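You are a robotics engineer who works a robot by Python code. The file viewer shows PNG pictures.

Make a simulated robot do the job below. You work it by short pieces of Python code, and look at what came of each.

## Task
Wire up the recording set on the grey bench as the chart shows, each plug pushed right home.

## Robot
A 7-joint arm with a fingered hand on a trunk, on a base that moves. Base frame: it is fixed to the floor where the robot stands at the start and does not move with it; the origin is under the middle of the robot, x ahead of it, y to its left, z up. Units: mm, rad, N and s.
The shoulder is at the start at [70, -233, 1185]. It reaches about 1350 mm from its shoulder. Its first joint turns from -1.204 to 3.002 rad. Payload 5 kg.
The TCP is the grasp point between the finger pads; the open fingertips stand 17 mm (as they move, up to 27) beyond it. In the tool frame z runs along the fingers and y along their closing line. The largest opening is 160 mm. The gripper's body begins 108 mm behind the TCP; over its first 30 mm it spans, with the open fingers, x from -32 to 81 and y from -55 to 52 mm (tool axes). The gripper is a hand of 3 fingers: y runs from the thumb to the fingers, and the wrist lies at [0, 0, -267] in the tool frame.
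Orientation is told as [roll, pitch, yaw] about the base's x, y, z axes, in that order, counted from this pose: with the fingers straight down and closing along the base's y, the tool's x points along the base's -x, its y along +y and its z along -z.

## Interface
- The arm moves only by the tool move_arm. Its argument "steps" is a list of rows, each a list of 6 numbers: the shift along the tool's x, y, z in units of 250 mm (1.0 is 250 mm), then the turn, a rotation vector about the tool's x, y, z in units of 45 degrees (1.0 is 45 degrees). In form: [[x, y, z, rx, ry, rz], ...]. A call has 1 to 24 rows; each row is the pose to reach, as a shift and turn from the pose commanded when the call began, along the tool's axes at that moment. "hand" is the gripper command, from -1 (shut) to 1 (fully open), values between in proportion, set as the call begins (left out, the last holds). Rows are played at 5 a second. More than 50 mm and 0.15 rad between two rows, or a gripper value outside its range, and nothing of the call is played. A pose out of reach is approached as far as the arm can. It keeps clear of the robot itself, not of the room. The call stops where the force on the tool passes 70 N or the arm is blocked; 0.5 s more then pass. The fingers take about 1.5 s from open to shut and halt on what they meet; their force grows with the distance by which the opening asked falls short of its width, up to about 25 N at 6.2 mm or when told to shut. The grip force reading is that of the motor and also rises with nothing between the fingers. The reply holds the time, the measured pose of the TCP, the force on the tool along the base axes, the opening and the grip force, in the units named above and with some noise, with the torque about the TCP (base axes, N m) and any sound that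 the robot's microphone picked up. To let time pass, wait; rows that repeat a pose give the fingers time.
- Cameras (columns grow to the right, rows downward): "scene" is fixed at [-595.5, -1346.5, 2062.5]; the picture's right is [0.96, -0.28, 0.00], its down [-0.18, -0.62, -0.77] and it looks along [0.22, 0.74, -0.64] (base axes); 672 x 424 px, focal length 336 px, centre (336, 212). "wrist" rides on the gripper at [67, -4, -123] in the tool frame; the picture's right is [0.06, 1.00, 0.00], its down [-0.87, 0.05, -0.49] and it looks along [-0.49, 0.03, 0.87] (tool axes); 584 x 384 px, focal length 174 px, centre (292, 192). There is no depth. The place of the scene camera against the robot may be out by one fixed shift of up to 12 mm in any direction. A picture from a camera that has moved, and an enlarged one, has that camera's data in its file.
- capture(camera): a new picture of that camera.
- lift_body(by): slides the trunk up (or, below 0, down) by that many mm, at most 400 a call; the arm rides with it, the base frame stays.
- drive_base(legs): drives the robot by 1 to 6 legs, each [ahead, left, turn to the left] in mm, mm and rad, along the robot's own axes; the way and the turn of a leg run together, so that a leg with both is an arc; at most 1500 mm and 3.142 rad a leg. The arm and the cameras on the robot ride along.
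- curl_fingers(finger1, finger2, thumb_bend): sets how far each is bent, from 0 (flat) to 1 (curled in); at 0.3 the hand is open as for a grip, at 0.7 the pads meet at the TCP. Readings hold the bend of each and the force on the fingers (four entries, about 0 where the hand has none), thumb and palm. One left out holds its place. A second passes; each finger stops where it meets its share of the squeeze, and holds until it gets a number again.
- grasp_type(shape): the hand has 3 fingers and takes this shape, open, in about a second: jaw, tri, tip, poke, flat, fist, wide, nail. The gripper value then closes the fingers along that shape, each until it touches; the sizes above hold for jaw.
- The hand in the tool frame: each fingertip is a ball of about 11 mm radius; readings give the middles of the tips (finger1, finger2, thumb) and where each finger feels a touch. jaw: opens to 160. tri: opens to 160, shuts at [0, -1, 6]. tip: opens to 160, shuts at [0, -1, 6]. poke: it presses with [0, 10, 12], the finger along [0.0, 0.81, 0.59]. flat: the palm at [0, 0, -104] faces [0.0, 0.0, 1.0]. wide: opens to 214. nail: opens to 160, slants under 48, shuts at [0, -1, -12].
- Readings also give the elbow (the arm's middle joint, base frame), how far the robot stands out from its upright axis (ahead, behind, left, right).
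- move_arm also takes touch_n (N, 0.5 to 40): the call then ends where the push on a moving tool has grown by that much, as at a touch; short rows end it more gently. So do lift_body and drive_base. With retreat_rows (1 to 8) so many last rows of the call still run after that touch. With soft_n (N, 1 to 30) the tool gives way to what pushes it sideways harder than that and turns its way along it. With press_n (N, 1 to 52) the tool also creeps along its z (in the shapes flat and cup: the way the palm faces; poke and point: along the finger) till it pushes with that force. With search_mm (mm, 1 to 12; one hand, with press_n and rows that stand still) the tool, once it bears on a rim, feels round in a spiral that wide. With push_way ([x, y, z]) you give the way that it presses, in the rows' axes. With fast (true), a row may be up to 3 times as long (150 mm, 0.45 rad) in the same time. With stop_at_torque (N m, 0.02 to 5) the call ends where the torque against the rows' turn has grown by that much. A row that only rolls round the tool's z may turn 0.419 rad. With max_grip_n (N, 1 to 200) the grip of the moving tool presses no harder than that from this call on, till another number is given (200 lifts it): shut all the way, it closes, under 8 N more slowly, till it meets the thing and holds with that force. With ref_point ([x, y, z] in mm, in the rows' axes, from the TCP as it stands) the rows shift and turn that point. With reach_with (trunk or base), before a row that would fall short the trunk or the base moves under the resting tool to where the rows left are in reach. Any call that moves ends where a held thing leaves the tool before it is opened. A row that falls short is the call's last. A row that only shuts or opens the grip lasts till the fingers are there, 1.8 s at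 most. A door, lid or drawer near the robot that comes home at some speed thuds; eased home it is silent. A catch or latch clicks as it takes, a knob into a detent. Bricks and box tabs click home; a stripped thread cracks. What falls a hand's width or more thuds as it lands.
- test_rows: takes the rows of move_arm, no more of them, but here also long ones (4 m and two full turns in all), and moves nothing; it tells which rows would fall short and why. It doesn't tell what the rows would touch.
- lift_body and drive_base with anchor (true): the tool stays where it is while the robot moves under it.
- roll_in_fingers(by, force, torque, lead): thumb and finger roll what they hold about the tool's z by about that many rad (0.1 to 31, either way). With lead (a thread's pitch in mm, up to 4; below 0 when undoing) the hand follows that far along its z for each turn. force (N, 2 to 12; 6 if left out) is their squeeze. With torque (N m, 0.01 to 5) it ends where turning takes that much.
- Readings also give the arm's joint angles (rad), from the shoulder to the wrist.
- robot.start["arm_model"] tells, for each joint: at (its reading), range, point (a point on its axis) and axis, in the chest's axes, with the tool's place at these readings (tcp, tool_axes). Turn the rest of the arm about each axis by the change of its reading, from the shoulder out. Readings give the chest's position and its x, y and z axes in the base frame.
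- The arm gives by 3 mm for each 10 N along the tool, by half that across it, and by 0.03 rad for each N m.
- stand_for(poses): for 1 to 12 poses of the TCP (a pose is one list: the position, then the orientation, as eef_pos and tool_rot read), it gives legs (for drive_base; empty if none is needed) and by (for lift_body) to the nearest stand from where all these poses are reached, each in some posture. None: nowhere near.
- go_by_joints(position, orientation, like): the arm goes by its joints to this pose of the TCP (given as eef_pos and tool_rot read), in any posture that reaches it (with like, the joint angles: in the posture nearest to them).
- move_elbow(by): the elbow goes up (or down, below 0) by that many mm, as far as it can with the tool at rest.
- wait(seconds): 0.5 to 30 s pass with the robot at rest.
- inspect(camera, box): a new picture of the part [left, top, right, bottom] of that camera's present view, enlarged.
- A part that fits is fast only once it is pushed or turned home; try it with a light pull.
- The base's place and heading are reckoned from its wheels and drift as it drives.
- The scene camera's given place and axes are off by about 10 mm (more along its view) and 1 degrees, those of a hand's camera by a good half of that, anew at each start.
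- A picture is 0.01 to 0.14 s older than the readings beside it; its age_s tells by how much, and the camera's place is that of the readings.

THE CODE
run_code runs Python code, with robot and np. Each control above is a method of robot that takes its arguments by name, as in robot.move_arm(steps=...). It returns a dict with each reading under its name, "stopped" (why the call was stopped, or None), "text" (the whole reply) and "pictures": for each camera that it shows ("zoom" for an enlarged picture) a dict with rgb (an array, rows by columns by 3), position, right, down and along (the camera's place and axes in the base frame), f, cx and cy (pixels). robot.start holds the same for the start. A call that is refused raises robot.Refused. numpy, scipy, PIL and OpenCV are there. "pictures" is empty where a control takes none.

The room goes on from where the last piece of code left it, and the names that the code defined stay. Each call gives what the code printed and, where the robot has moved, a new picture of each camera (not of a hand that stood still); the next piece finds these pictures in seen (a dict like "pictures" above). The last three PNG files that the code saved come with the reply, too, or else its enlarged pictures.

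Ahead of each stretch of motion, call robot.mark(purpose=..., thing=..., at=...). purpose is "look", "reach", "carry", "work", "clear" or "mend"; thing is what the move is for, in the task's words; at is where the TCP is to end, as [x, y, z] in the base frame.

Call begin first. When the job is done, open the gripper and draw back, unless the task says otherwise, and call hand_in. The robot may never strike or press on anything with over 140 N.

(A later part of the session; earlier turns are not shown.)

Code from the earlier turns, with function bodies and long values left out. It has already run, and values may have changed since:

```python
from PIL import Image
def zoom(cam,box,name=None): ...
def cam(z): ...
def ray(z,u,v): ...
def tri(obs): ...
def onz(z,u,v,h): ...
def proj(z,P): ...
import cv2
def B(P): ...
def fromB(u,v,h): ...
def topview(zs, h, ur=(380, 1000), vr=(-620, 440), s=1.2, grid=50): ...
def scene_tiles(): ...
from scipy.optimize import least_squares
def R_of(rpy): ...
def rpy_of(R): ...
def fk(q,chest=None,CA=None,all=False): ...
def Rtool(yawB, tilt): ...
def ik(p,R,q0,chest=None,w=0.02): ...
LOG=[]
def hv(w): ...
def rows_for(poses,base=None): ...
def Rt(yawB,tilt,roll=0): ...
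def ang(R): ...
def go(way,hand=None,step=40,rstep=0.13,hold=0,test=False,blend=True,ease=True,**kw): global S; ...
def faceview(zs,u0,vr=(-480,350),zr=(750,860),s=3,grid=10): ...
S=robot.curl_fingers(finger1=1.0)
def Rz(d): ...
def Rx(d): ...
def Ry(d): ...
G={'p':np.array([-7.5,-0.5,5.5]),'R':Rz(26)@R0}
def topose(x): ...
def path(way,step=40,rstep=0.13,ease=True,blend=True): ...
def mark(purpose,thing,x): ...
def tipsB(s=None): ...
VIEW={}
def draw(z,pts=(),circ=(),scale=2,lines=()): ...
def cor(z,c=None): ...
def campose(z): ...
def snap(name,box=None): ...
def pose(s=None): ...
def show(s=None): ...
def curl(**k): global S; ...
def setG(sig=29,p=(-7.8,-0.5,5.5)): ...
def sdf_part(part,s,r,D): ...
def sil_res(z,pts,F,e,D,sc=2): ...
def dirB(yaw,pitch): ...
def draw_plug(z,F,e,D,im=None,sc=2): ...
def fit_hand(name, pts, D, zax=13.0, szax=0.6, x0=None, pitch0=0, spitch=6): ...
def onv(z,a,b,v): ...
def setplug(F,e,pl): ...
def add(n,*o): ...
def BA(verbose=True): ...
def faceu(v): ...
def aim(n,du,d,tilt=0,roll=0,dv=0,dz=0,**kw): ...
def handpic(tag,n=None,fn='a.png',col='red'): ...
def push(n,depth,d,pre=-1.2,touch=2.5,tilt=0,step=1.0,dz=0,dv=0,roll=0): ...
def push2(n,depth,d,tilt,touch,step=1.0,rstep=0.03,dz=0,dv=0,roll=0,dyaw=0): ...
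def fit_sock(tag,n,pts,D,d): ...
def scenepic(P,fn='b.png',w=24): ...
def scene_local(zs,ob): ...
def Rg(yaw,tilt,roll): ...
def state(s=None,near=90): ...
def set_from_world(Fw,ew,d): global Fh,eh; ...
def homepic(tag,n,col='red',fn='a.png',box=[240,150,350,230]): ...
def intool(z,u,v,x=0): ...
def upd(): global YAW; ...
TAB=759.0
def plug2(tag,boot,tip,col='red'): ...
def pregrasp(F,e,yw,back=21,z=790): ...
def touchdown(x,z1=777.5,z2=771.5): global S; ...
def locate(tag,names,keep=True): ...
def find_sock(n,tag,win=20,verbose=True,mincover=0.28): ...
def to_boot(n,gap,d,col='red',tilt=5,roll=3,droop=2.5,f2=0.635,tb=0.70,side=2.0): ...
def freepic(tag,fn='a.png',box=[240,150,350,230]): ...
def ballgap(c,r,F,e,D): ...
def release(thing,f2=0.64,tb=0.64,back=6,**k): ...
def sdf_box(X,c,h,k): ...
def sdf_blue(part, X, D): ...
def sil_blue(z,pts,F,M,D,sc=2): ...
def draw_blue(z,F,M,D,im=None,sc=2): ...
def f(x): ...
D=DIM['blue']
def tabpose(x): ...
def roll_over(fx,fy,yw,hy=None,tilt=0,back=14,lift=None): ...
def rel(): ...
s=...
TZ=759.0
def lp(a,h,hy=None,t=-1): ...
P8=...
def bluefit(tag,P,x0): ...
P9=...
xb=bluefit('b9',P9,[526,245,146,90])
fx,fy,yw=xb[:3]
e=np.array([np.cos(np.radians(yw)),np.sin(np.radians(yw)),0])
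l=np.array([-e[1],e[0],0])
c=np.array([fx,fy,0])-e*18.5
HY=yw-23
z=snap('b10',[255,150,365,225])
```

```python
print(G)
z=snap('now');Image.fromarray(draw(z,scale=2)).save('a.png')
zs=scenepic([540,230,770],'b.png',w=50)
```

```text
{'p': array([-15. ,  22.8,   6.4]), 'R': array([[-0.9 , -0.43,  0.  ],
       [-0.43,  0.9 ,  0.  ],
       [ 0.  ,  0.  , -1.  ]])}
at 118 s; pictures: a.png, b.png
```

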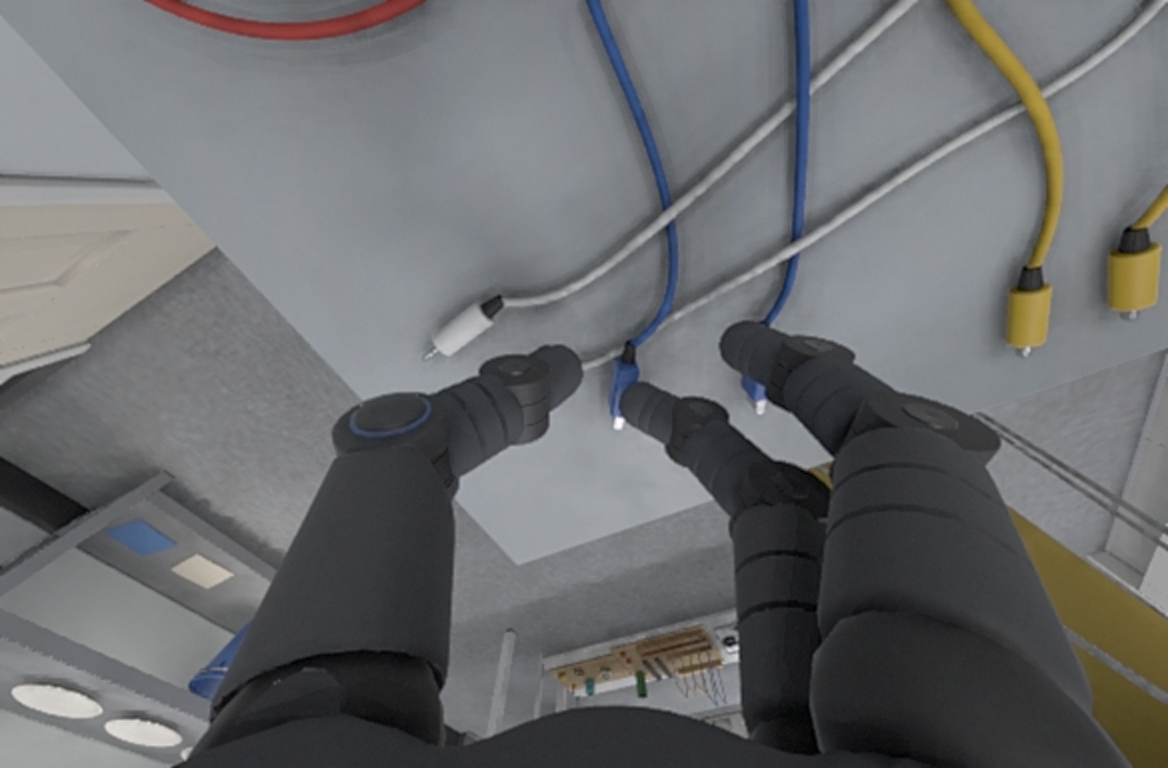

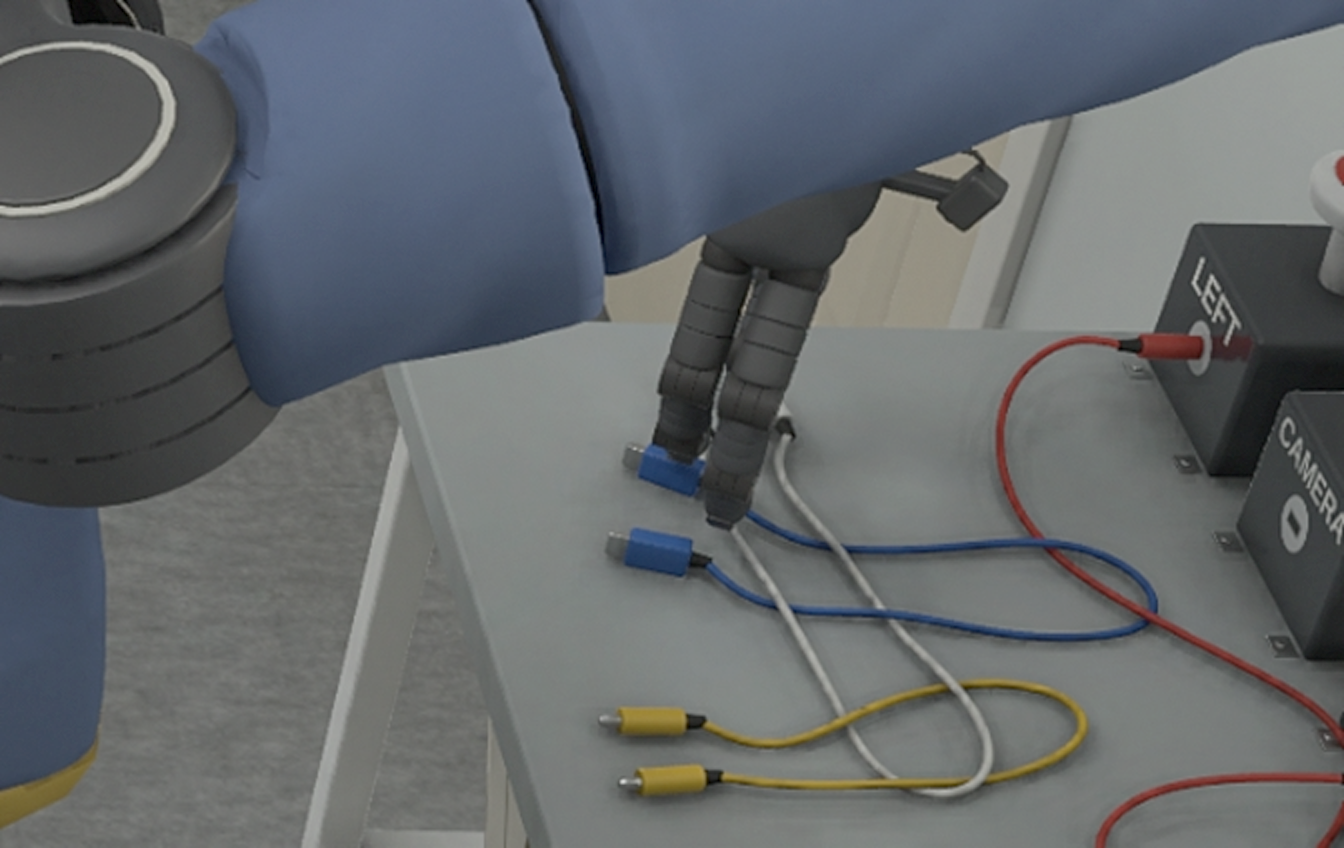

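```python
mark('work','blue plug (tip it onto its flat side)',lp(18.5,17.5,HY))
go([lp(5,27.2,HY)],step=1.2,ease=False,hold=1)
rel()
z=snap('t1',[250,150,360,230]);Image.fromarray(draw(z,scale=2)).save('a.png')
```

```text
t 119.2 | state [537.35 227.86 788.05 124.42  -0.96   0.08] | F [ 0.16 -0.16  6.9 ] T [-0.03  0.14  0.  ] | ff [0.1, 5.4, 0.0, 0.0, 0.0, 0.0] tips [[15.0, 61.0, 7.1], [-14.8, 22.1, 5.7], [0.0, -15.9, 5.4]] bend [0.45, 0.64, 0.68]
   > touch: [-, [-21.0, 19.9, 17.8], -]
finger2 rel -0.7319876506245973 7.122204575041275 788.0542415358781
at 119 s; pictures: scene, wrist, a.png
```

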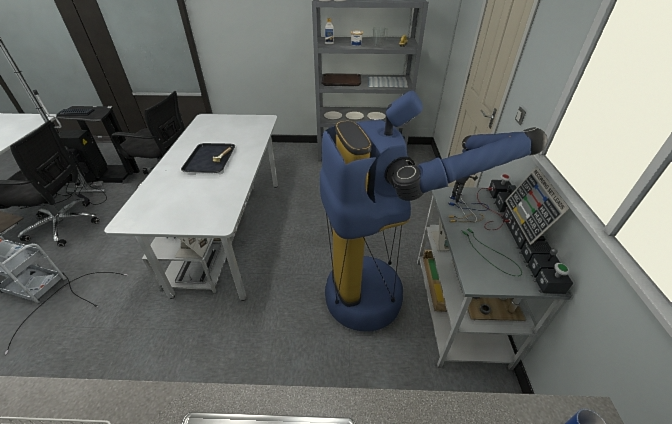

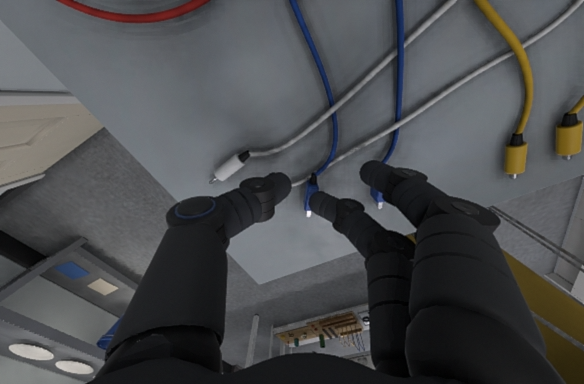

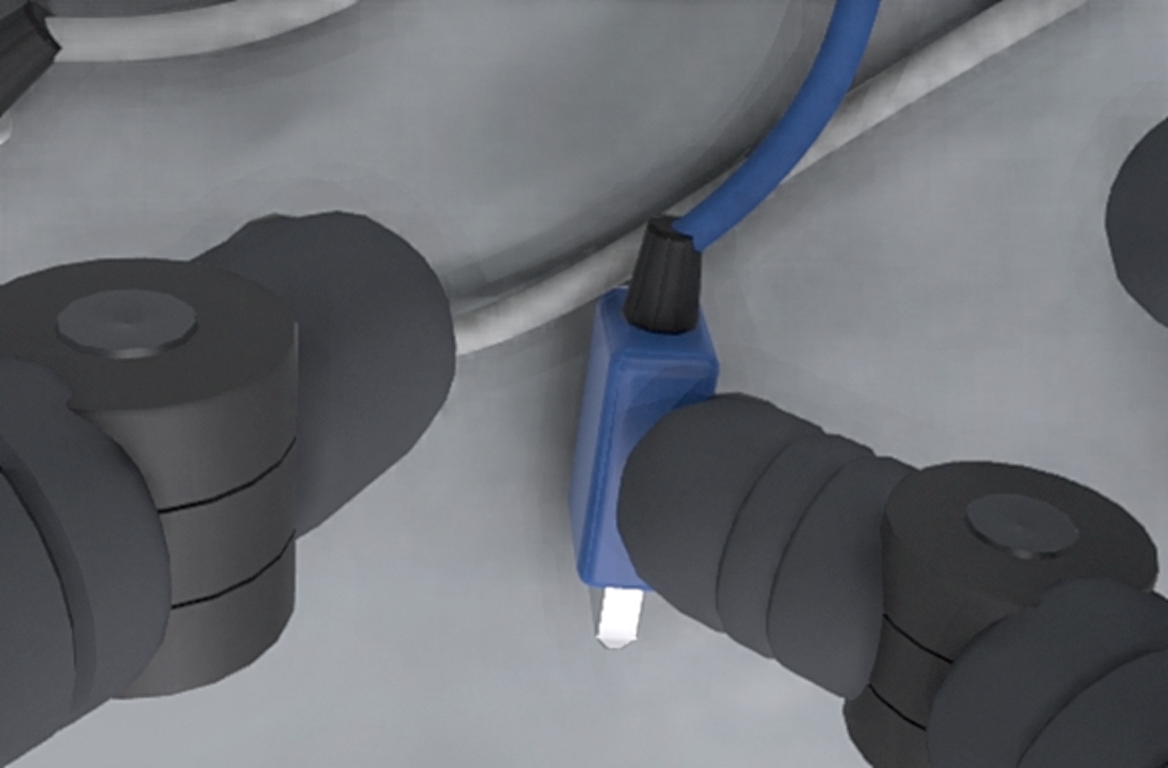

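```python
x=state(near=150)
def dl(x,a,h):
    y=np.array(x,float);y[:3]+=l*a;y[2]+=h;return list(y)
go([dl(x,3,-0.3),dl(x,6,-1.1),dl(x,8.5,-2.2)],step=1.6,ease=False,blend=False,hold=1)
rel()
z=snap('t2',[250,150,360,230]);Image.fromarray(draw(z,scale=2)).save('a.png')
```

```text
t 120.7 | state [534.71 223.73 784.28 124.39  -1.11  -0.23] | F [-0.35  0.1   0.5 ] T [ 0.03 -0.01  0.01] | ff [0.0, 0.0, 0.0, 0.0, 0.0, 0.0] tips [[15.0, 61.0, 7.1], [-14.8, 22.1, 5.7], [0.0, -15.9, 5.4]] bend [0.45, 0.64, 0.68]
finger2 rel -0.7043023809379649 12.034263710593924 784.2754899296119
at 121 s; pictures: scene, wrist, a.png
```

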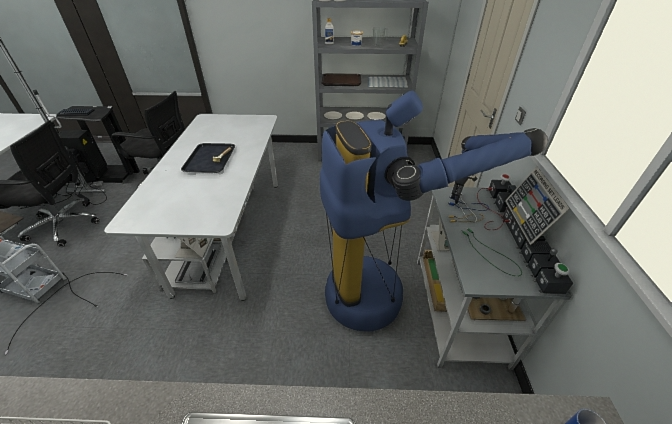

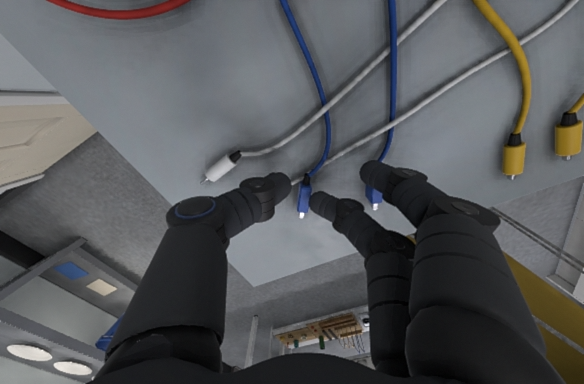

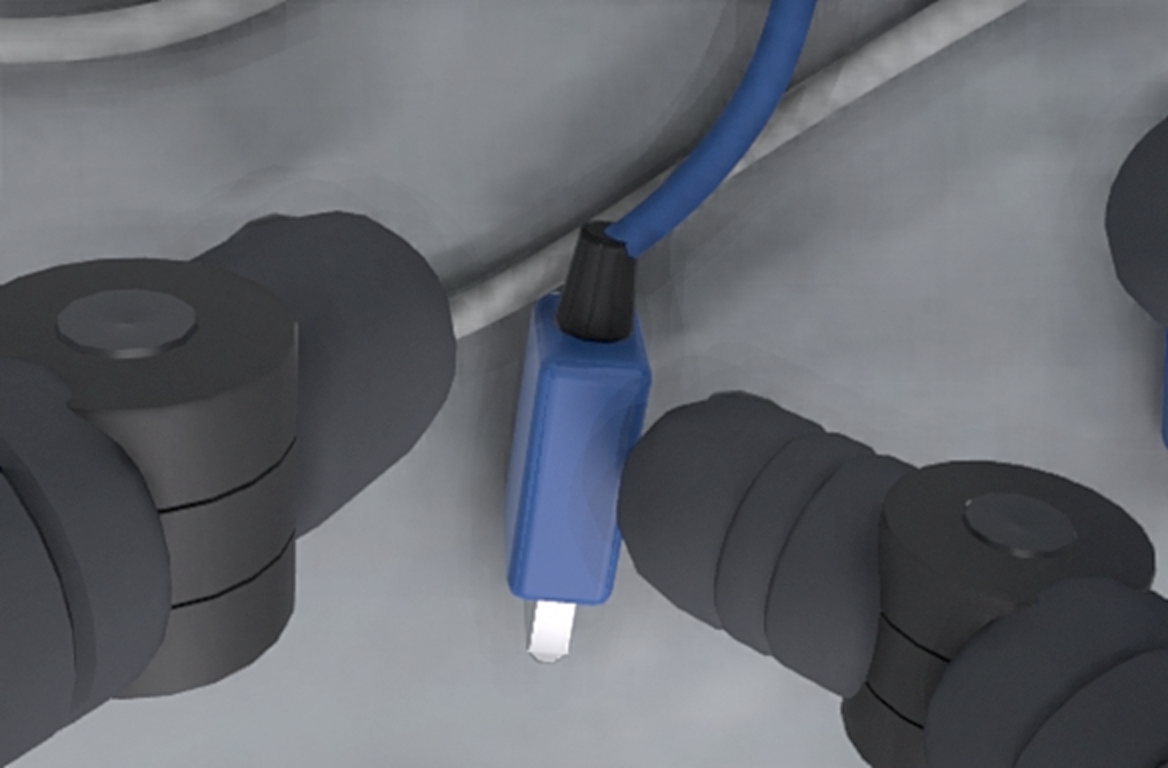

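```python
for s in LOG:
    t=s.get('touch')
    ln=[q for q in s['text'].split('\n') if q.startswith('touch')]
    if ln:
        import re,ast
        v=ast.literal_eval(ln[0].split(':',1)[1].replace('-,','None,').replace('-]','None]').strip())
        out=[]
        for i,q in enumerate(v):
            if q is not None: out.append((i,np.round(np.array(q)-s['fingertips'][i],1).tolist(),round(float(np.linalg.norm(np.array(q)-s['fingertips'][i])),1),s['fingertips'][i][1:]))
        print(s['t'],s.get('bend'),s['finger forces'][:3],out)
bb=sorted(set((s['bend'][i],tuple(s['fingertips'][i][1:]),i) for s in LOG if 'bend' in s for i in range(3)))
print(bb)
print(robot.start.keys())
```

```text
11.0 [0.45, 0.65, 0.66] [0.0, 0.0, 0.0] [(2, [7.0, -2.0, 14.6], 16.3, [-22.1, 4.3])]
13.9 [0.45, 0.65, 0.65] [0.0, 0.0, 0.0] [(2, [-0.2, -3.1, 14.5], 14.8, [-22.1, 4.3])]
14.9 [0.45, 0.72, 0.7] [0.0, 8.1, 0.0] [(1, [5.4, -4.0, 10.2], 12.2, [7.3, 3.6]), (2, [-4.3, 5.9, 5.4], 9.1, [-10.7, 4.8])]
16.2 [0.45, 0.72, 0.69] [0.1, 8.7, 0.0] [(1, [6.0, -2.7, 10.9], 12.7, [5.6, 3.9]), (2, [-4.3, 6.6, 5.3], 9.5, [-12.1, 3.9])]
19.3 [0.45, 0.72, 0.69] [0.0, 9.0, 0.0] [(1, [6.1, -2.3, 11.7], 13.4, [5.6, 3.9]), (2, [-3.8, 5.8, 6.8], 9.7, [-12.1, 3.9])]
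21.3 [0.45, 0.72, 0.69] [0.1, 8.7, 0.0] [(1, [5.5, -2.6, 11.9], 13.4, [5.6, 3.9]), (2, [-4.3, 6.5, 5.7], 9.7, [-12.1, 3.9])]
22.4 [0.45, 0.72, 0.69] [0.0, 8.9, 0.1] [(1, [6.3, -2.9, 11.1], 13.1, [5.6, 3.9]), (2, [-4.0, 6.4, 5.2], 9.2, [-12.1, 3.9])]
24.5 [0.45, 0.72, 0.69] [0.1, 9.3, 0.0] [(1, [6.5, -2.9, 10.9], 13.0, [5.6, 3.9]), (2, [-3.7, 5.9, 6.3], 9.4, [-12.1, 3.9])]
25.2 [0.45, 0.72, 0.69] [0.0, 9.2, 0.1] [(1, [6.2, -2.2, 11.2], 13.0, [5.6, 3.9]), (2, [-3.6, 5.8, 6.2], 9.2, [-12.1, 3.9])]
27.9 [0.45, 0.72, 0.69] [0.0, 9.4, 0.1] [(1, [6.7, -3.1, 10.9], 13.2, [5.6, 3.9]), (2, [-3.7, 5.9, 6.1], 9.3, [-12.1, 3.9])]
30.2 [0.38, 0.64, 0.64] [0.0, 0.1, 0.1] [(2, [-8.9, -25.4, -29.1], 39.6, [-24.6, 5.6])]
33.1 [0.38, 0.65, 0.71] [0.0, 14.7, 0.0] [(1, [3.5, -6.6, -2.6], 7.9, [19.3, 7.1]), (2, [-5.7, 5.6, 1.5], 8.1, [-3.4, 1.8])]
35.1 [0.38, 0.65, 0.72] [0.0, 14.7, 0.1] [(1, [4.5, -5.0, -2.5], 7.2, [19.2, 7.7]), (2, [-6.3, 7.9, 1.5], 10.2, [-3.5, 1.6])]
37.4 [0.38, 0.64, 0.73] [0.1, 15.2, 0.1] [(1, [4.0, -5.8, -3.2], 7.7, [21.3, 7.8]), (2, [-6.1, 6.2, 0.8], 8.7, [-1.4, 0.4])]
39.9 [0.38, 0.67, 0.69] [0.0, 7.9, 0.0] [(1, [4.3, -8.3, -2.7], 9.7, [16.3, 7.0]), (2, [-8.0, -36.4, -35.6], 51.5, [-14.6, 5.1])]
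41.1 [0.38, 0.63, 0.7] [0.1, 0.2, 0.0] [(2, [-8.6, -33.8, -36.0], 50.1, [-14.6, 5.1])]
42.2 [0.38, 0.63, 0.7] [0.1, 0.7, 0.1] [(1, [5.6, -7.1, -3.2], 9.6, [23.4, 6.6])]
45.5 [0.38, 0.68, 0.72] [0.1, 4.9, 0.1] [(1, [-1.2, -8.5, 0.4], 8.6, [14.2, 6.0]), (2, [-6.2, 8.2, 2.3], 10.5, [-6.6, 1.7])]
47.6 [0.38, 0.67, 0.71] [0.0, 5.4, 0.1] [(1, [1.9, -7.0, -3.6], 8.1, [14.3, 7.2]), (2, [-7.5, 5.3, 0.7], 9.2, [-7.3, 1.0])]
49.2 [0.38, 0.67, 0.7] [0.0, 8.1, 0.1] [(1, [2.6, -8.0, -1.7], 8.6, [17.1, 6.4]), (2, [-8.2, 5.0, -0.5], 9.6, [-6.1, 3.1])]
61.8 [0.45, 0.65, 0.65] [0.2, 0.0, 0.0] [(2, [2.1, -3.2, 13.8], 14.3, [-21.8, 5.2])]
63.0 [0.45, 0.72, 0.71] [0.1, 8.5, 0.0] [(1, [5.3, -4.2, 10.8], 12.7, [7.3, 4.1]), (2, [-4.3, 3.4, 6.6], 8.6, [-8.8, 3.0])]
64.3 [0.45, 0.72, 0.7] [0.0, 8.9, 0.0] [(1, [5.6, -4.8, 10.8], 13.1, [7.3, 4.1]), (2, [-3.7, 4.2, 6.3], 8.4, [-9.7, 2.7])]
67.8 [0.45, 0.72, 0.7] [0.0, 8.9, 0.0] [(1, [6.6, -4.2, 10.9], 13.4, [7.3, 4.1]), (2, [-3.3, 4.6, 6.3], 8.5, [-9.7, 2.7])]
68.7 [0.45, 0.72, 0.7] [0.0, 8.9, 0.0] [(1, [6.0, -4.9, 11.1], 13.5, [7.3, 4.1]), (2, [-3.3, 4.7, 5.4], 7.9, [-9.7, 2.7])]
71.5 [0.45, 0.72, 0.7] [0.1, 8.9, 0.0] [(1, [6.0, -4.0, 11.3], 13.4, [7.3, 4.1]), (2, [-3.1, 5.4, 6.7], 9.1, [-9.7, 2.7])]
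74.9 [0.45, 0.63, 0.7] [0.0, 0.0, 0.1] [(2, [-8.2, 4.3, 4.1], 10.1, [-12.3, 5.3])]
76.2 [0.45, 0.7, 0.71] [0.0, 0.2, 0.0] [(2, [-8.8, 4.3, 5.4], 11.2, [-10.2, 3.8])]
79.4 [0.45, 0.71, 0.69] [0.1, 3.9, 0.1] [(1, [-0.3, -7.6, -2.3], 7.9, [9.1, 5.1]), (2, [-5.2, 7.0, -1.4], 8.8, [-11.2, 3.6])]
80.7 [0.45, 0.72, 0.67] [0.0, 4.1, 0.0] [(1, [-1.2, -9.1, -1.7], 9.3, [5.0, 3.6]), (2, [-6.0, 5.8, -1.0], 8.4, [-14.4, 3.0])]
83.3 [0.45, 0.71, 0.69] [0.0, 0.5, 0.0] [(1, [-0.9, -10.7, -2.3], 11.0, [9.5, 5.3]), (2, [-9.5, 4.2, -1.8], 10.5, [-14.5, 4.5])]
84.0 [0.45, 0.7, 0.7] [0.1, 1.4, 0.1] [(1, [-0.7, -9.2, -2.5], 9.6, [10.7, 6.0]), (2, [-8.7, 1.7, -5.7], 10.5, [-10.2, 8.5])]
84.8 [0.45, 0.71, 0.7] [0.1, 5.3, 0.0] [(1, [-1.5, -7.8, -0.3], 7.9, [7.9, 4.8]), (2, [-7.7, 0.6, -7.3], 10.6, [-8.4, 10.9])]
86.1 [0.45, 0.7, 0.7] [0.0, 5.9, 0.0] [(1, [0.3, -6.3, -1.2], 6.4, [8.7, 6.2]), (2, [-8.2, 4.0, -0.9], 9.2, [-12.0, 6.0])]
88.0 [0.45, 0.7, 0.69] [0.0, 5.8, 0.0] [(1, [-0.1, -8.0, -1.0], 8.1, [9.1, 6.1]), (2, [-7.7, 3.7, 1.3], 8.6, [-12.4, 4.2])]
88.7 [0.45, 0.7, 0.7] [0.0, 2.5, 0.1] [(1, [-1.7, -9.0, -2.4], 9.5, [10.2, 5.8]), (2, [-7.8, 6.0, 0.9], 9.9, [-12.4, 4.2])]
106.6 [0.45, 0.64, 0.64] [0.1, 0.7, 0.1] [(1, [3.8, -4.3, 9.3], 10.9, [22.9, 6.3])]
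110.7 [0.45, 0.64, 0.64] [0.0, 1.3, 0.0] [(1, [3.2, -5.5, 9.1], 11.1, [22.9, 6.3])]
119.2 [0.45, 0.64, 0.68] [0.1, 5.4, 0.0] [(1, [-6.2, -2.2, 12.1], 13.8, [22.1, 5.7])]
[(0.38, (73.2, 5.7), 0), (0.43, (-67.4, 4.5), 2), (0.43, (64.5, 5.9), 1), (0.43, (65.1, 7.1), 0), (0.45, (59.1, 6.4), 0), (0.45, (60.3, 6.2), 0), (0.45, (61.0, 7.1), 0), (0.49, (-52.9, 5.1), 2), (0.49, (51.9, 6.2), 0), (0.49, (52.3, 7.2), 1), (0.49, (52.8, 6.3), 0), (0.59, (31.6, 8.8), 1), (0.61, (26.8, 7.2), 0), (0.62, (-26.9, 5.4), 2), (0.62, (-26.5, 4.5), 2), (0.62, (26.2, 6.8), 1), (0.62, (26.3, 6.0), 1), (0.63, (23.4, 6.6), 1), (0.63, (24.4, 6.6), 1), (0.63, (24.8, 6.8), 1), (0.63, (25.0, 6.0), 0), (0.64, (-24.6, 5.6), 2), (0.64, (-24.5, 4.8), 2), (0.64, (21.3, 7.8), 1), (0.64, (22.1, 5.7), 1), (0.64, (22.1, 6.9), 1), (0.64, (22.4, 6.1), 1), (0.64, (22.4, 6.9), 1), (0.64, (22.9, 6.3), 1), (0.64, (23.0, 6.0), 1), (0.64, (23.0, 6.9), 1), (0.64, (23.2, 6.8), 1), (0.65, (-22.1, 4.3), 2), (0.65, (-21.8, 5.2), 2), (0.65, (19.2, 7.7), 1), (0.65, (19.3, 7.1), 1), (0.65, (21.6, 6.5), 1), (0.65, (21.8, 5.5), 1), (0.66, (-22.1, 4.3), 2), (0.66, (-20.7, 5.1), 2), (0.66, (18.6, 6.7), 1), (0.67, (-14.4, 3.0), 2), (0.67, (14.3, 7.2), 1), (0.67, (15.8, 7.0), 1), (0.67, (16.3, 7.0), 1), (0.67, (17.1, 6.4), 1), (0.68, (-15.9, 5.4), 2), (0.68, (14.2, 6.0), 1), (0.69, (-14.6, 5.1), 2), (0.69, (-14.5, 4.5), 2), (0.69, (-12.4, 4.2), 2), (0.69, (-12.1, 3.9), 2), (0.69, (-11.2, 3.6), 2), (0.7, (-14.6, 5.1), 2), (0.7, (-12.4, 4.2), 2), (0.7, (-12.3, 5.3), 2), (0.7, (-12.0, 6.0), 2), (0.7, (-11.0, 3.7), 2), (0.7, (-10.7, 4.8), 2), (0.7, (-10.2, 8.5), 2), (0.7, (-10.0, 5.6), 2), (0.7, (-9.7, 2.7), 2), (0.7, (-8.4, 10.9), 2), (0.7, (-6.1, 3.1), 2), (0.7, (8.7, 6.2), 1), (0.7, (9.1, 6.1), 1), (0.7, (10.2, 5.8), 1), (0.7, (10.7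, 6.0), 1), (0.7, (11.1, 7.0), 1), (0.71, (-10.2, 3.8), 2), (0.71, (-8.8, 3.0), 2), (0.71, (-7.3, 1.0), 2), (0.71, (-3.4, 1.8), 2), (0.71, (7.9, 4.8), 1), (0.71, (9.1, 5.1), 1), (0.71, (9.5, 5.3), 1), (0.72, (-9.4, 4.0), 2), (0.72, (-6.6, 1.7), 2), (0.72, (-3.5, 1.6), 2), (0.72, (5.0, 3.6), 1), (0.72, (5.6, 3.9), 1), (0.72, (7.3, 3.6), 1), (0.72, (7.3, 4.1), 1), (0.73, (-6.1, 2.1), 2), (0.73, (-1.4, 0.4), 2), (0.73, (3.6, 1.6), 1), (0.85, (-18.1, -18.1), 0)]
dict_keys(['stopped', 'text', 't', 'eef_pos', 'tool_rot', 'wrist_force', 'ft_torque', 'width', 'gripper_force', 'shape', 'bend', 'finger forces', 'fingertips', 'joint angles', 'elbow', 'trunk travel left (down, up)', 'robot x, y, heading', 'stands out', 'chest position', 'chest axes', 'pictures', 'arm_model'])
at 121 s; pictures: none, as the robot has not moved
```

```python
P={'body':[(521,380),(511,455),(508,570),(535,597),(595,603),(617,560),(648,392),(646,345)],'pin':[(527,635),(573,615),(548,661)],'boot':[(562,300),(578,235),(636,315)]}
xb=bluefit('t2',P,[525,245,147.7,90])
print(B(onz(cor(VIEW['t2']),456/2,322/2,TAB+2.2)),B(onz(cor(VIEW['t2']),540/2,275/2,TAB+2.2)),B(onz(cor(VIEW['t2']),800/2,125/2,TAB+2.2)))
```

```text
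t2 [527.21 244.93 146.49  88.67] rms 0.19849487963414636 finger2 rel [-17.95  13.55  25.28] thumb rel [-30.55 -26.    26.38]
[553.08 243.28 761.2 ] [553.91 233.44 761.2 ] [556.76 204.53 761.2 ]
at 121 s; pictures: b.png
```

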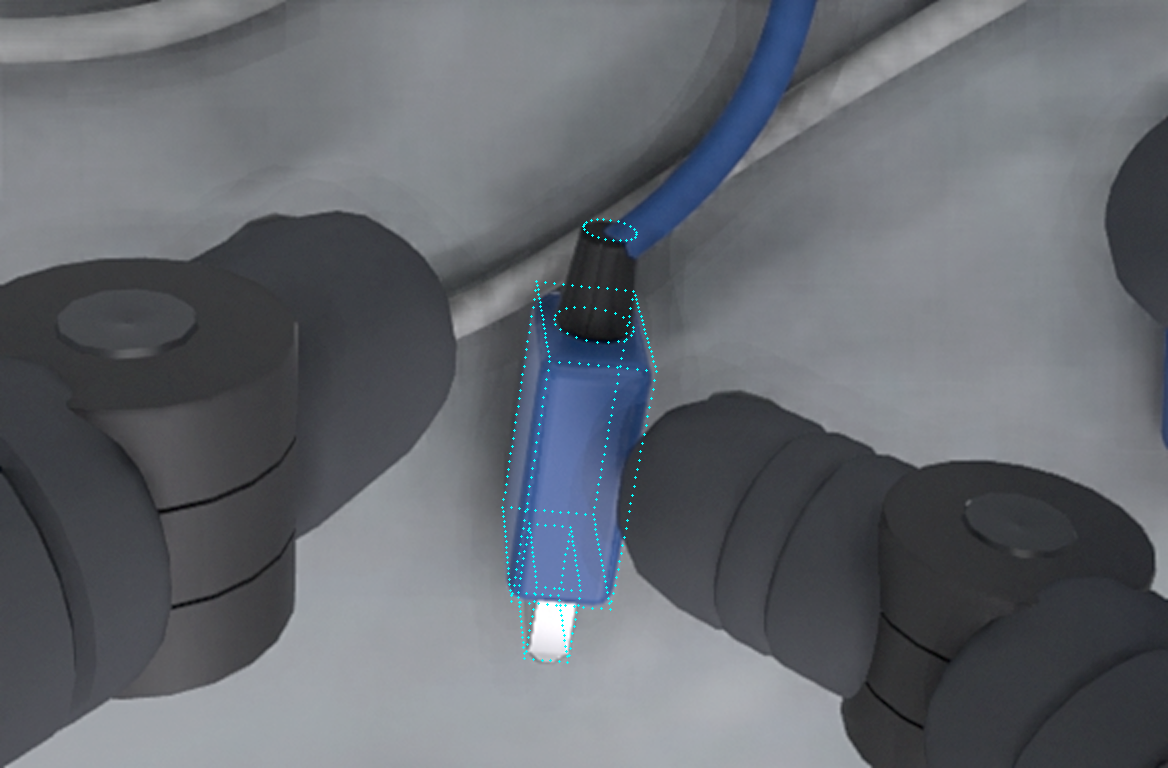

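```python
yw=xb[2];e=np.array([np.cos(np.radians(yw)),np.sin(np.radians(yw)),0]);l=np.array([-e[1],e[0],0])
c=np.array([xb[0],xb[1],0])-e*14
HY=yw-25.6
G['p']=np.array([0,-77,5.0])
mark('mend','blue plug (tip it onto its flat side)',lp(2.5,32,HY,0))
x=state(near=150)
curl(thumb_bend=0.38)
x=state(near=150);print(x)
go([dl(x,15,9),lp(-12,36,HY,0),lp(2.5,32,HY,0)],step=22,hold=1)
G['p']=np.array(S['fingertips'][2]);rel()
z=snap('t3',[170,150,290,235]);Image.fromarray(draw(z,scale=2,circ=[(pose()[0]+pose()[1]@G['p'],12)])).save('a.png')
```

```text
t 122.0 | state [597.45 302.68 785.56 124.4   -1.13  -0.22] | F [ 0.92  0.09 -0.6 ] T [-0.01 -0.03  0.  ] | ff [0.1, 0.1, 0.0, 0.1, 0.0, 0.0] tips [[15.0, 61.0, 7.1], [-14.8, 23.0, 6.0], [0.7, -78.9, 5.3]] bend [0.45, 0.64, 0.39]
   > mean force: [0.19, -0.01, -0.16]
[597.45 302.68 785.56 124.4   -1.13  -0.22]
t 123.6 | state [535.73 235.72 792.71 120.86   0.    -0.17] | F [-0.35  0.1   0.  ] T [-0.02 -0.02  0.01] | ff [0.0, 0.0, 0.0, 0.0, 0.0, 0.1] tips [[15.0, 61.0, 7.1], [-14.8, 23.0, 6.0], [0.7, -78.9, 5.3]] bend [0.45, 0.64, 0.39]
finger2 rel 1.1089211663332121 1.0861793216592175 792.4178482789374
at 124 s; pictures: scene, wrist, a.png
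```

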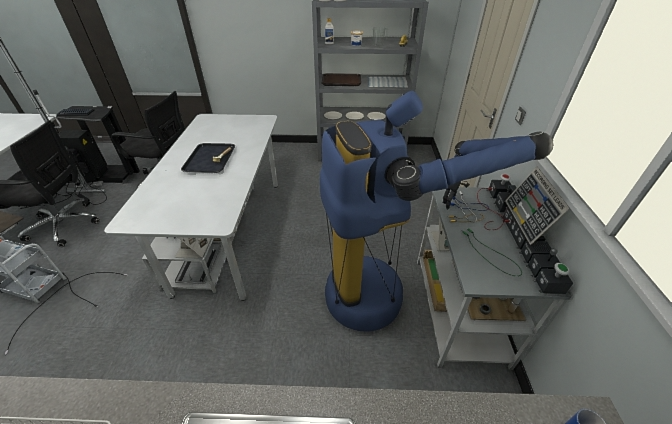

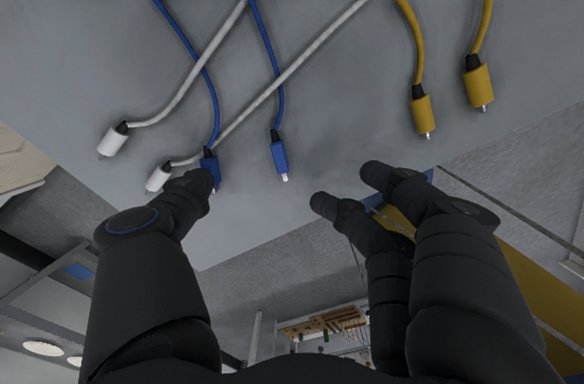

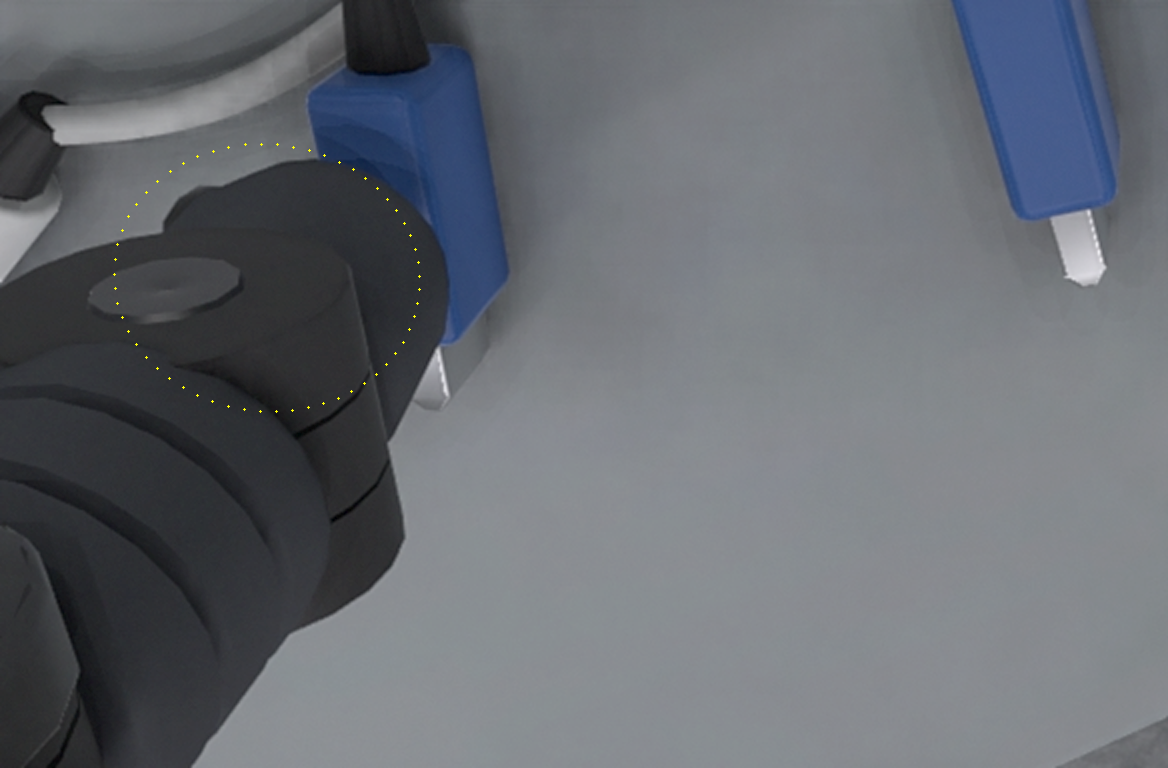

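```python
P={'body':[(308,100),(315,140),(440,45),(470,55),(490,165),(508,268),(480,312),(452,343)],'pin':[(445,405),(470,375),(420,405),(489,345)],'boot':[(345,40),(422,30)]}
xb=bluefit('t3',P,xb)
z=cor(VIEW['t3']);F_,M_=tabpose(xb)
im=draw_blue(z,F_,M_,D)
p,R=z['pose']
for X in [(0,-78.9,5.3)]:
    q=proj(z,p+R@np.array(X))*2;cv2.drawMarker(im,(int(q[0]),int(q[1])),(0,255,0),cv2.MARKER_CROSS,12,1)
Image.fromarray(im).save('b.png')
# pad outline as rays in the tool frame
for a,b in [(447,275),(435,225),(400,185),(350,163),(300,161),(260,172),(440,340),(415,390)]:
    o,dd=ray(z,a/2,b/2);o=R.T@(o-p);dd=R.T@dd;C=np.array([0.7,-78.9,5.3]);t=(C-o)@dd;print((a,b),o+t*dd-C,np.linalg.norm(o+t*dd-C))
```

```text
t3 [525.18 245.7  147.06  88.13] rms 0.165661301440865 finger2 rel [-15.     0.75  33.42] thumb rel [-15.     0.75  33.42]
(447, 275) [-0.95 10.42  4.39] 11.34970811102319
(435, 225) [3.36 9.4  5.97] 11.632286196709135
(400, 185) [7.03 6.69 6.33] 11.585343794675813
(350, 163) [9.31 2.97 5.47] 11.19427705987724
(300, 161) [ 9.93 -0.62  3.86] 10.667253030789098
(260, 172) [ 9.42 -3.39  2.1 ] 10.232532600878681
(440, 340) [-6.22 10.1   1.39] 11.940325812903222
(415, 390) [-9.92  8.41 -1.69] 13.114600508392014
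at 124 s; pictures: b.png
```

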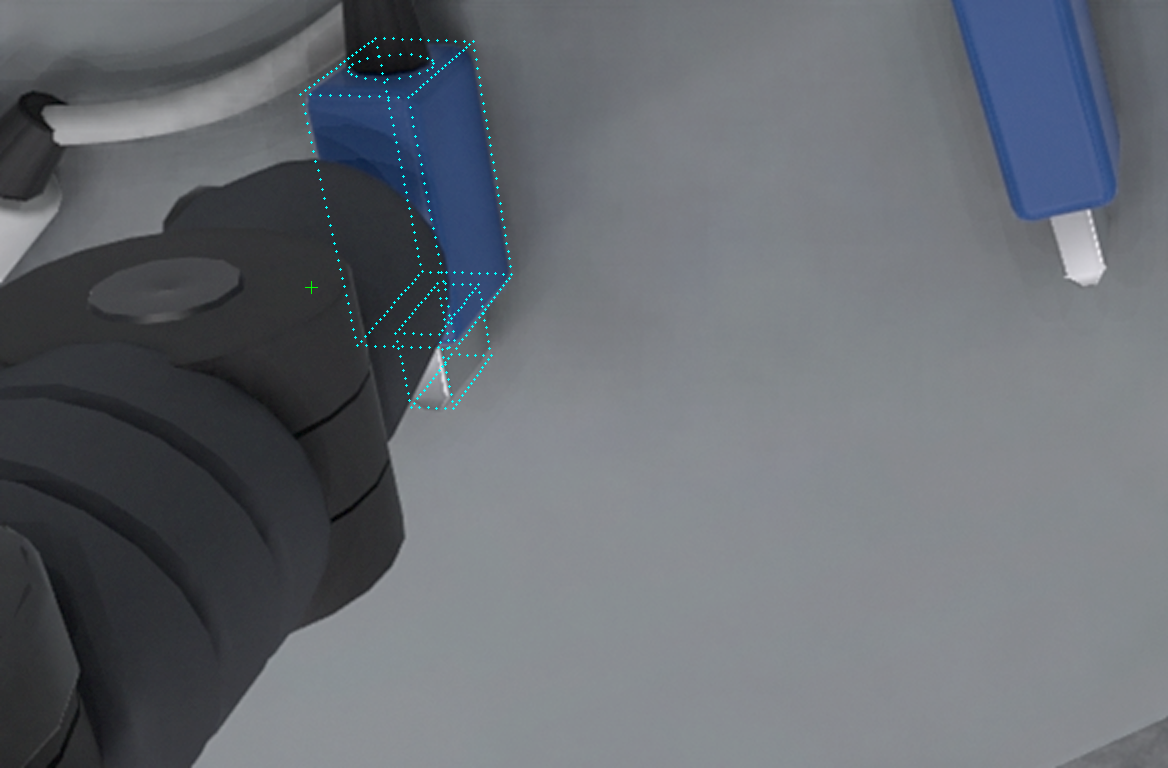

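```python
x=state(near=150)
go([dl(x,2,-2.5),dl(x,2,-5.6)],step=1.3,ease=False,blend=False,hold=1)
ln=[q for q in S['text'].split('\n') if q.startswith('touch')];print(ln,S['fingertips'][2])
z=snap('t4',[170,150,290,235]);Image.fromarray(draw(z,scale=2)).save('a.png')
```

```text
t 125.3 | state [536.9  234.35 785.59 120.94   0.09  -0.37] | F [-0.67 -1.48  2.  ] T [ 0.13 -0.14  0.01] | ff [0.0, 0.1, 0.1, 0.0, 2.1, 0.0] tips [[15.0, 61.0, 7.1], [-14.8, 23.0, 6.0], [-0.2, -86.4, 4.3]] bend [0.45, 0.64, 0.37]
   > touch: [-, -, [-1.1, -87.1, 15.4]]
['touch: [-, -, [-1.1, -87.1, 15.4]]'] [-0.2, -86.4, 4.3]
at 125 s; pictures: scene, wrist, a.png
```

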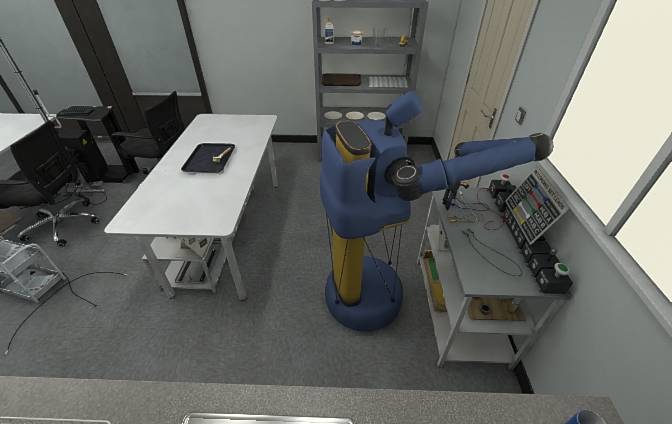

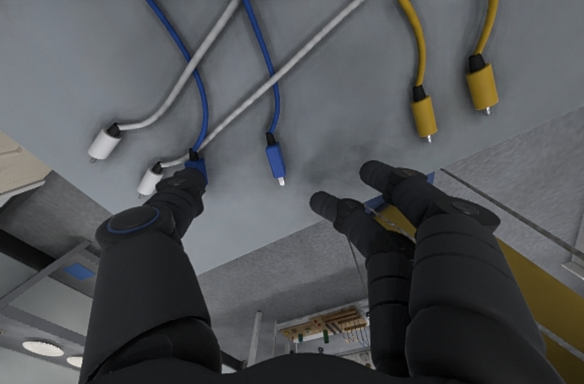

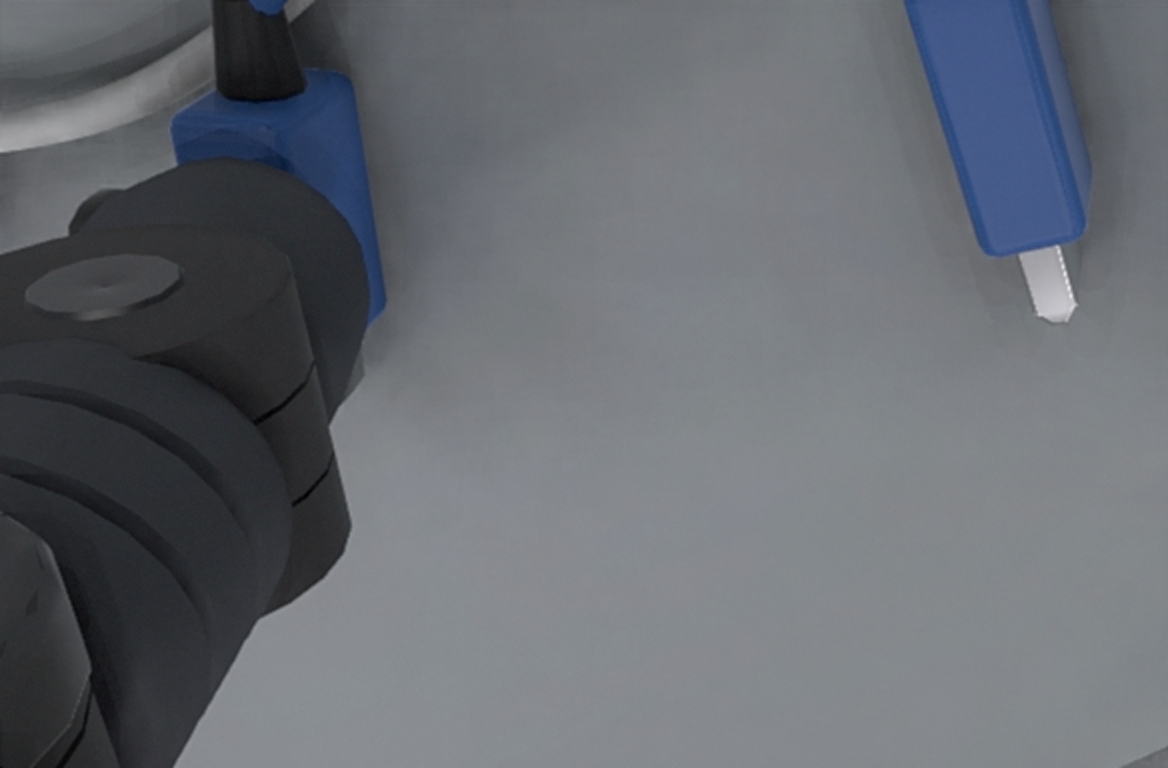

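```python
x=state(near=150)
go([dl(x,15,0)],step=2.5,ease=False,blend=False,hold=1)
z=snap('t5',[150,145,270,230]);Image.fromarray(draw(z,scale=2)).save('a.png')
zs=scenepic([535,235,770],'b.png',w=20)
```

```text
t 127.1 | state [529.95 221.36 785.02 121.03   0.07   0.15] | F [ 0.06 -0.19  0.2 ] T [-0.01  0.04 -0.02] | ff [0.0, 0.0, 0.1, 0.0, 0.0, 0.1] tips [[15.0, 61.0, 7.1], [-14.8, 23.0, 6.0], [-1.0, -80.8, 3.8]] bend [0.45, 0.64, 0.39]
at 127 s; pictures: scene, wrist, a.png, b.png
```

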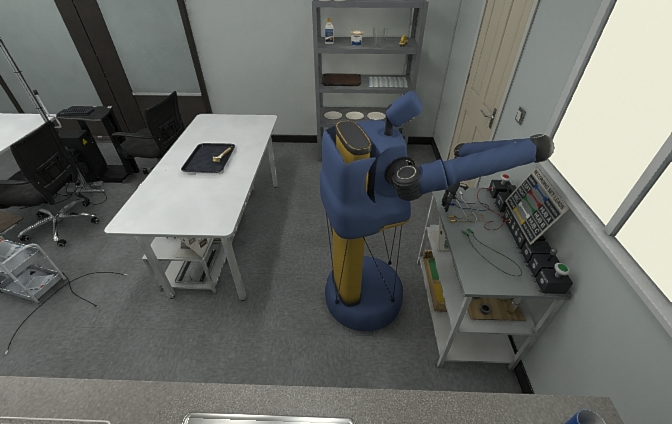

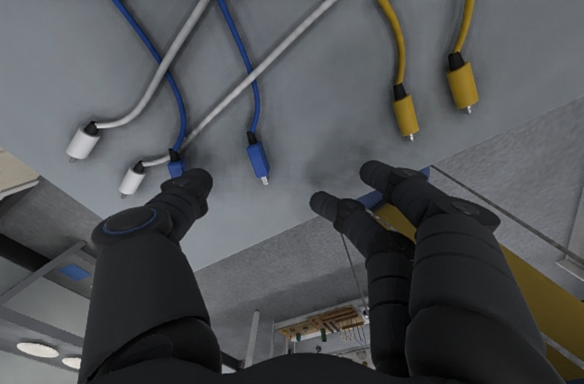

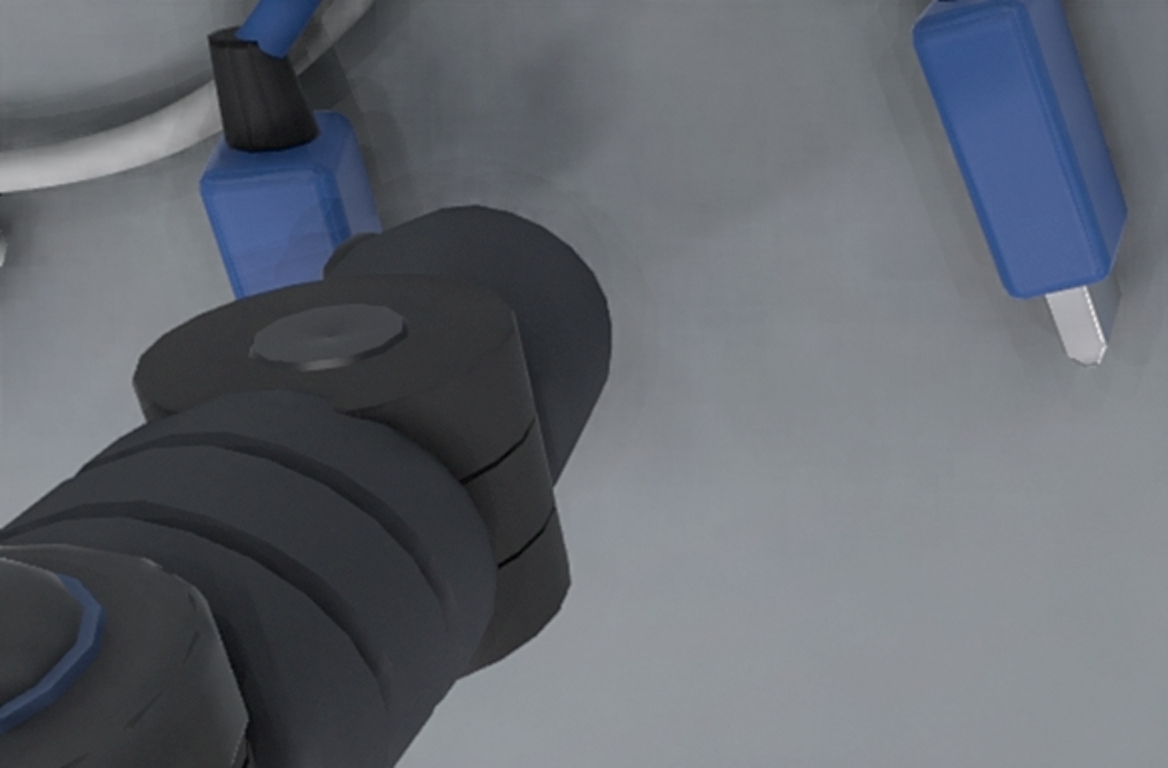

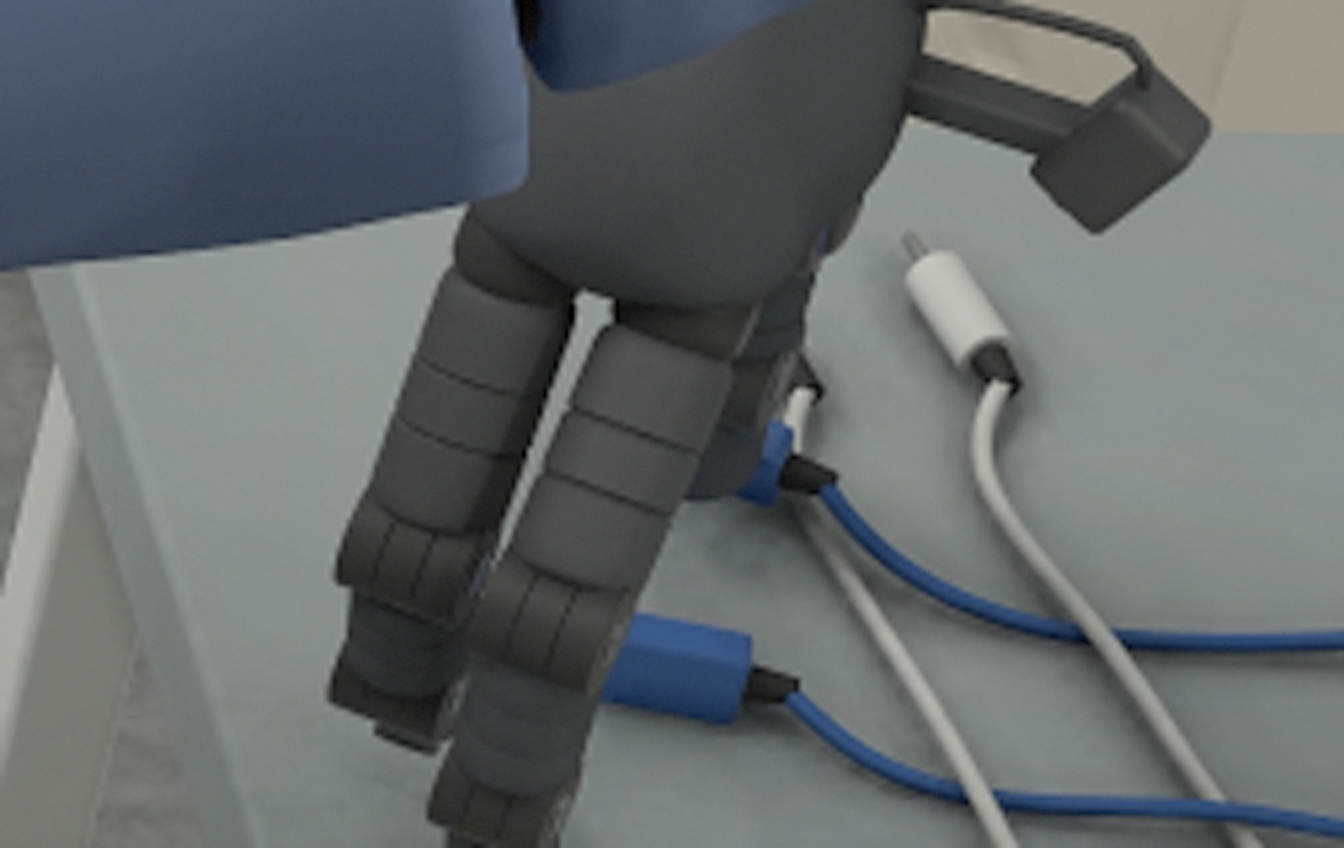

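```python
P={'body':[(200,185),(215,240),(235,295),(335,112),(352,125),(366,178),(380,225),(220,142)],'boot':[(208,38),(222,130),(289,58),(316,120),(228,29)]}
xb5=bluefit('t5',P,[525,246,147,70])
xb5b=bluefit('t5',P,[525,246,147,100])
```

```text
t5 [530.31 251.28 149.73 208.2 ] rms 0.9471217223990772 finger2 rel [-14.77  26.03  26.02] thumb rel [-13.18  24.04  27.52]
t5 [530.03 251.36 147.87  69.87] rms 0.11895947056808237 finger2 rel [-15.89  25.45  26.02] thumb rel [-14.24  23.51  27.52]
at 127 s; pictures: b.png
```

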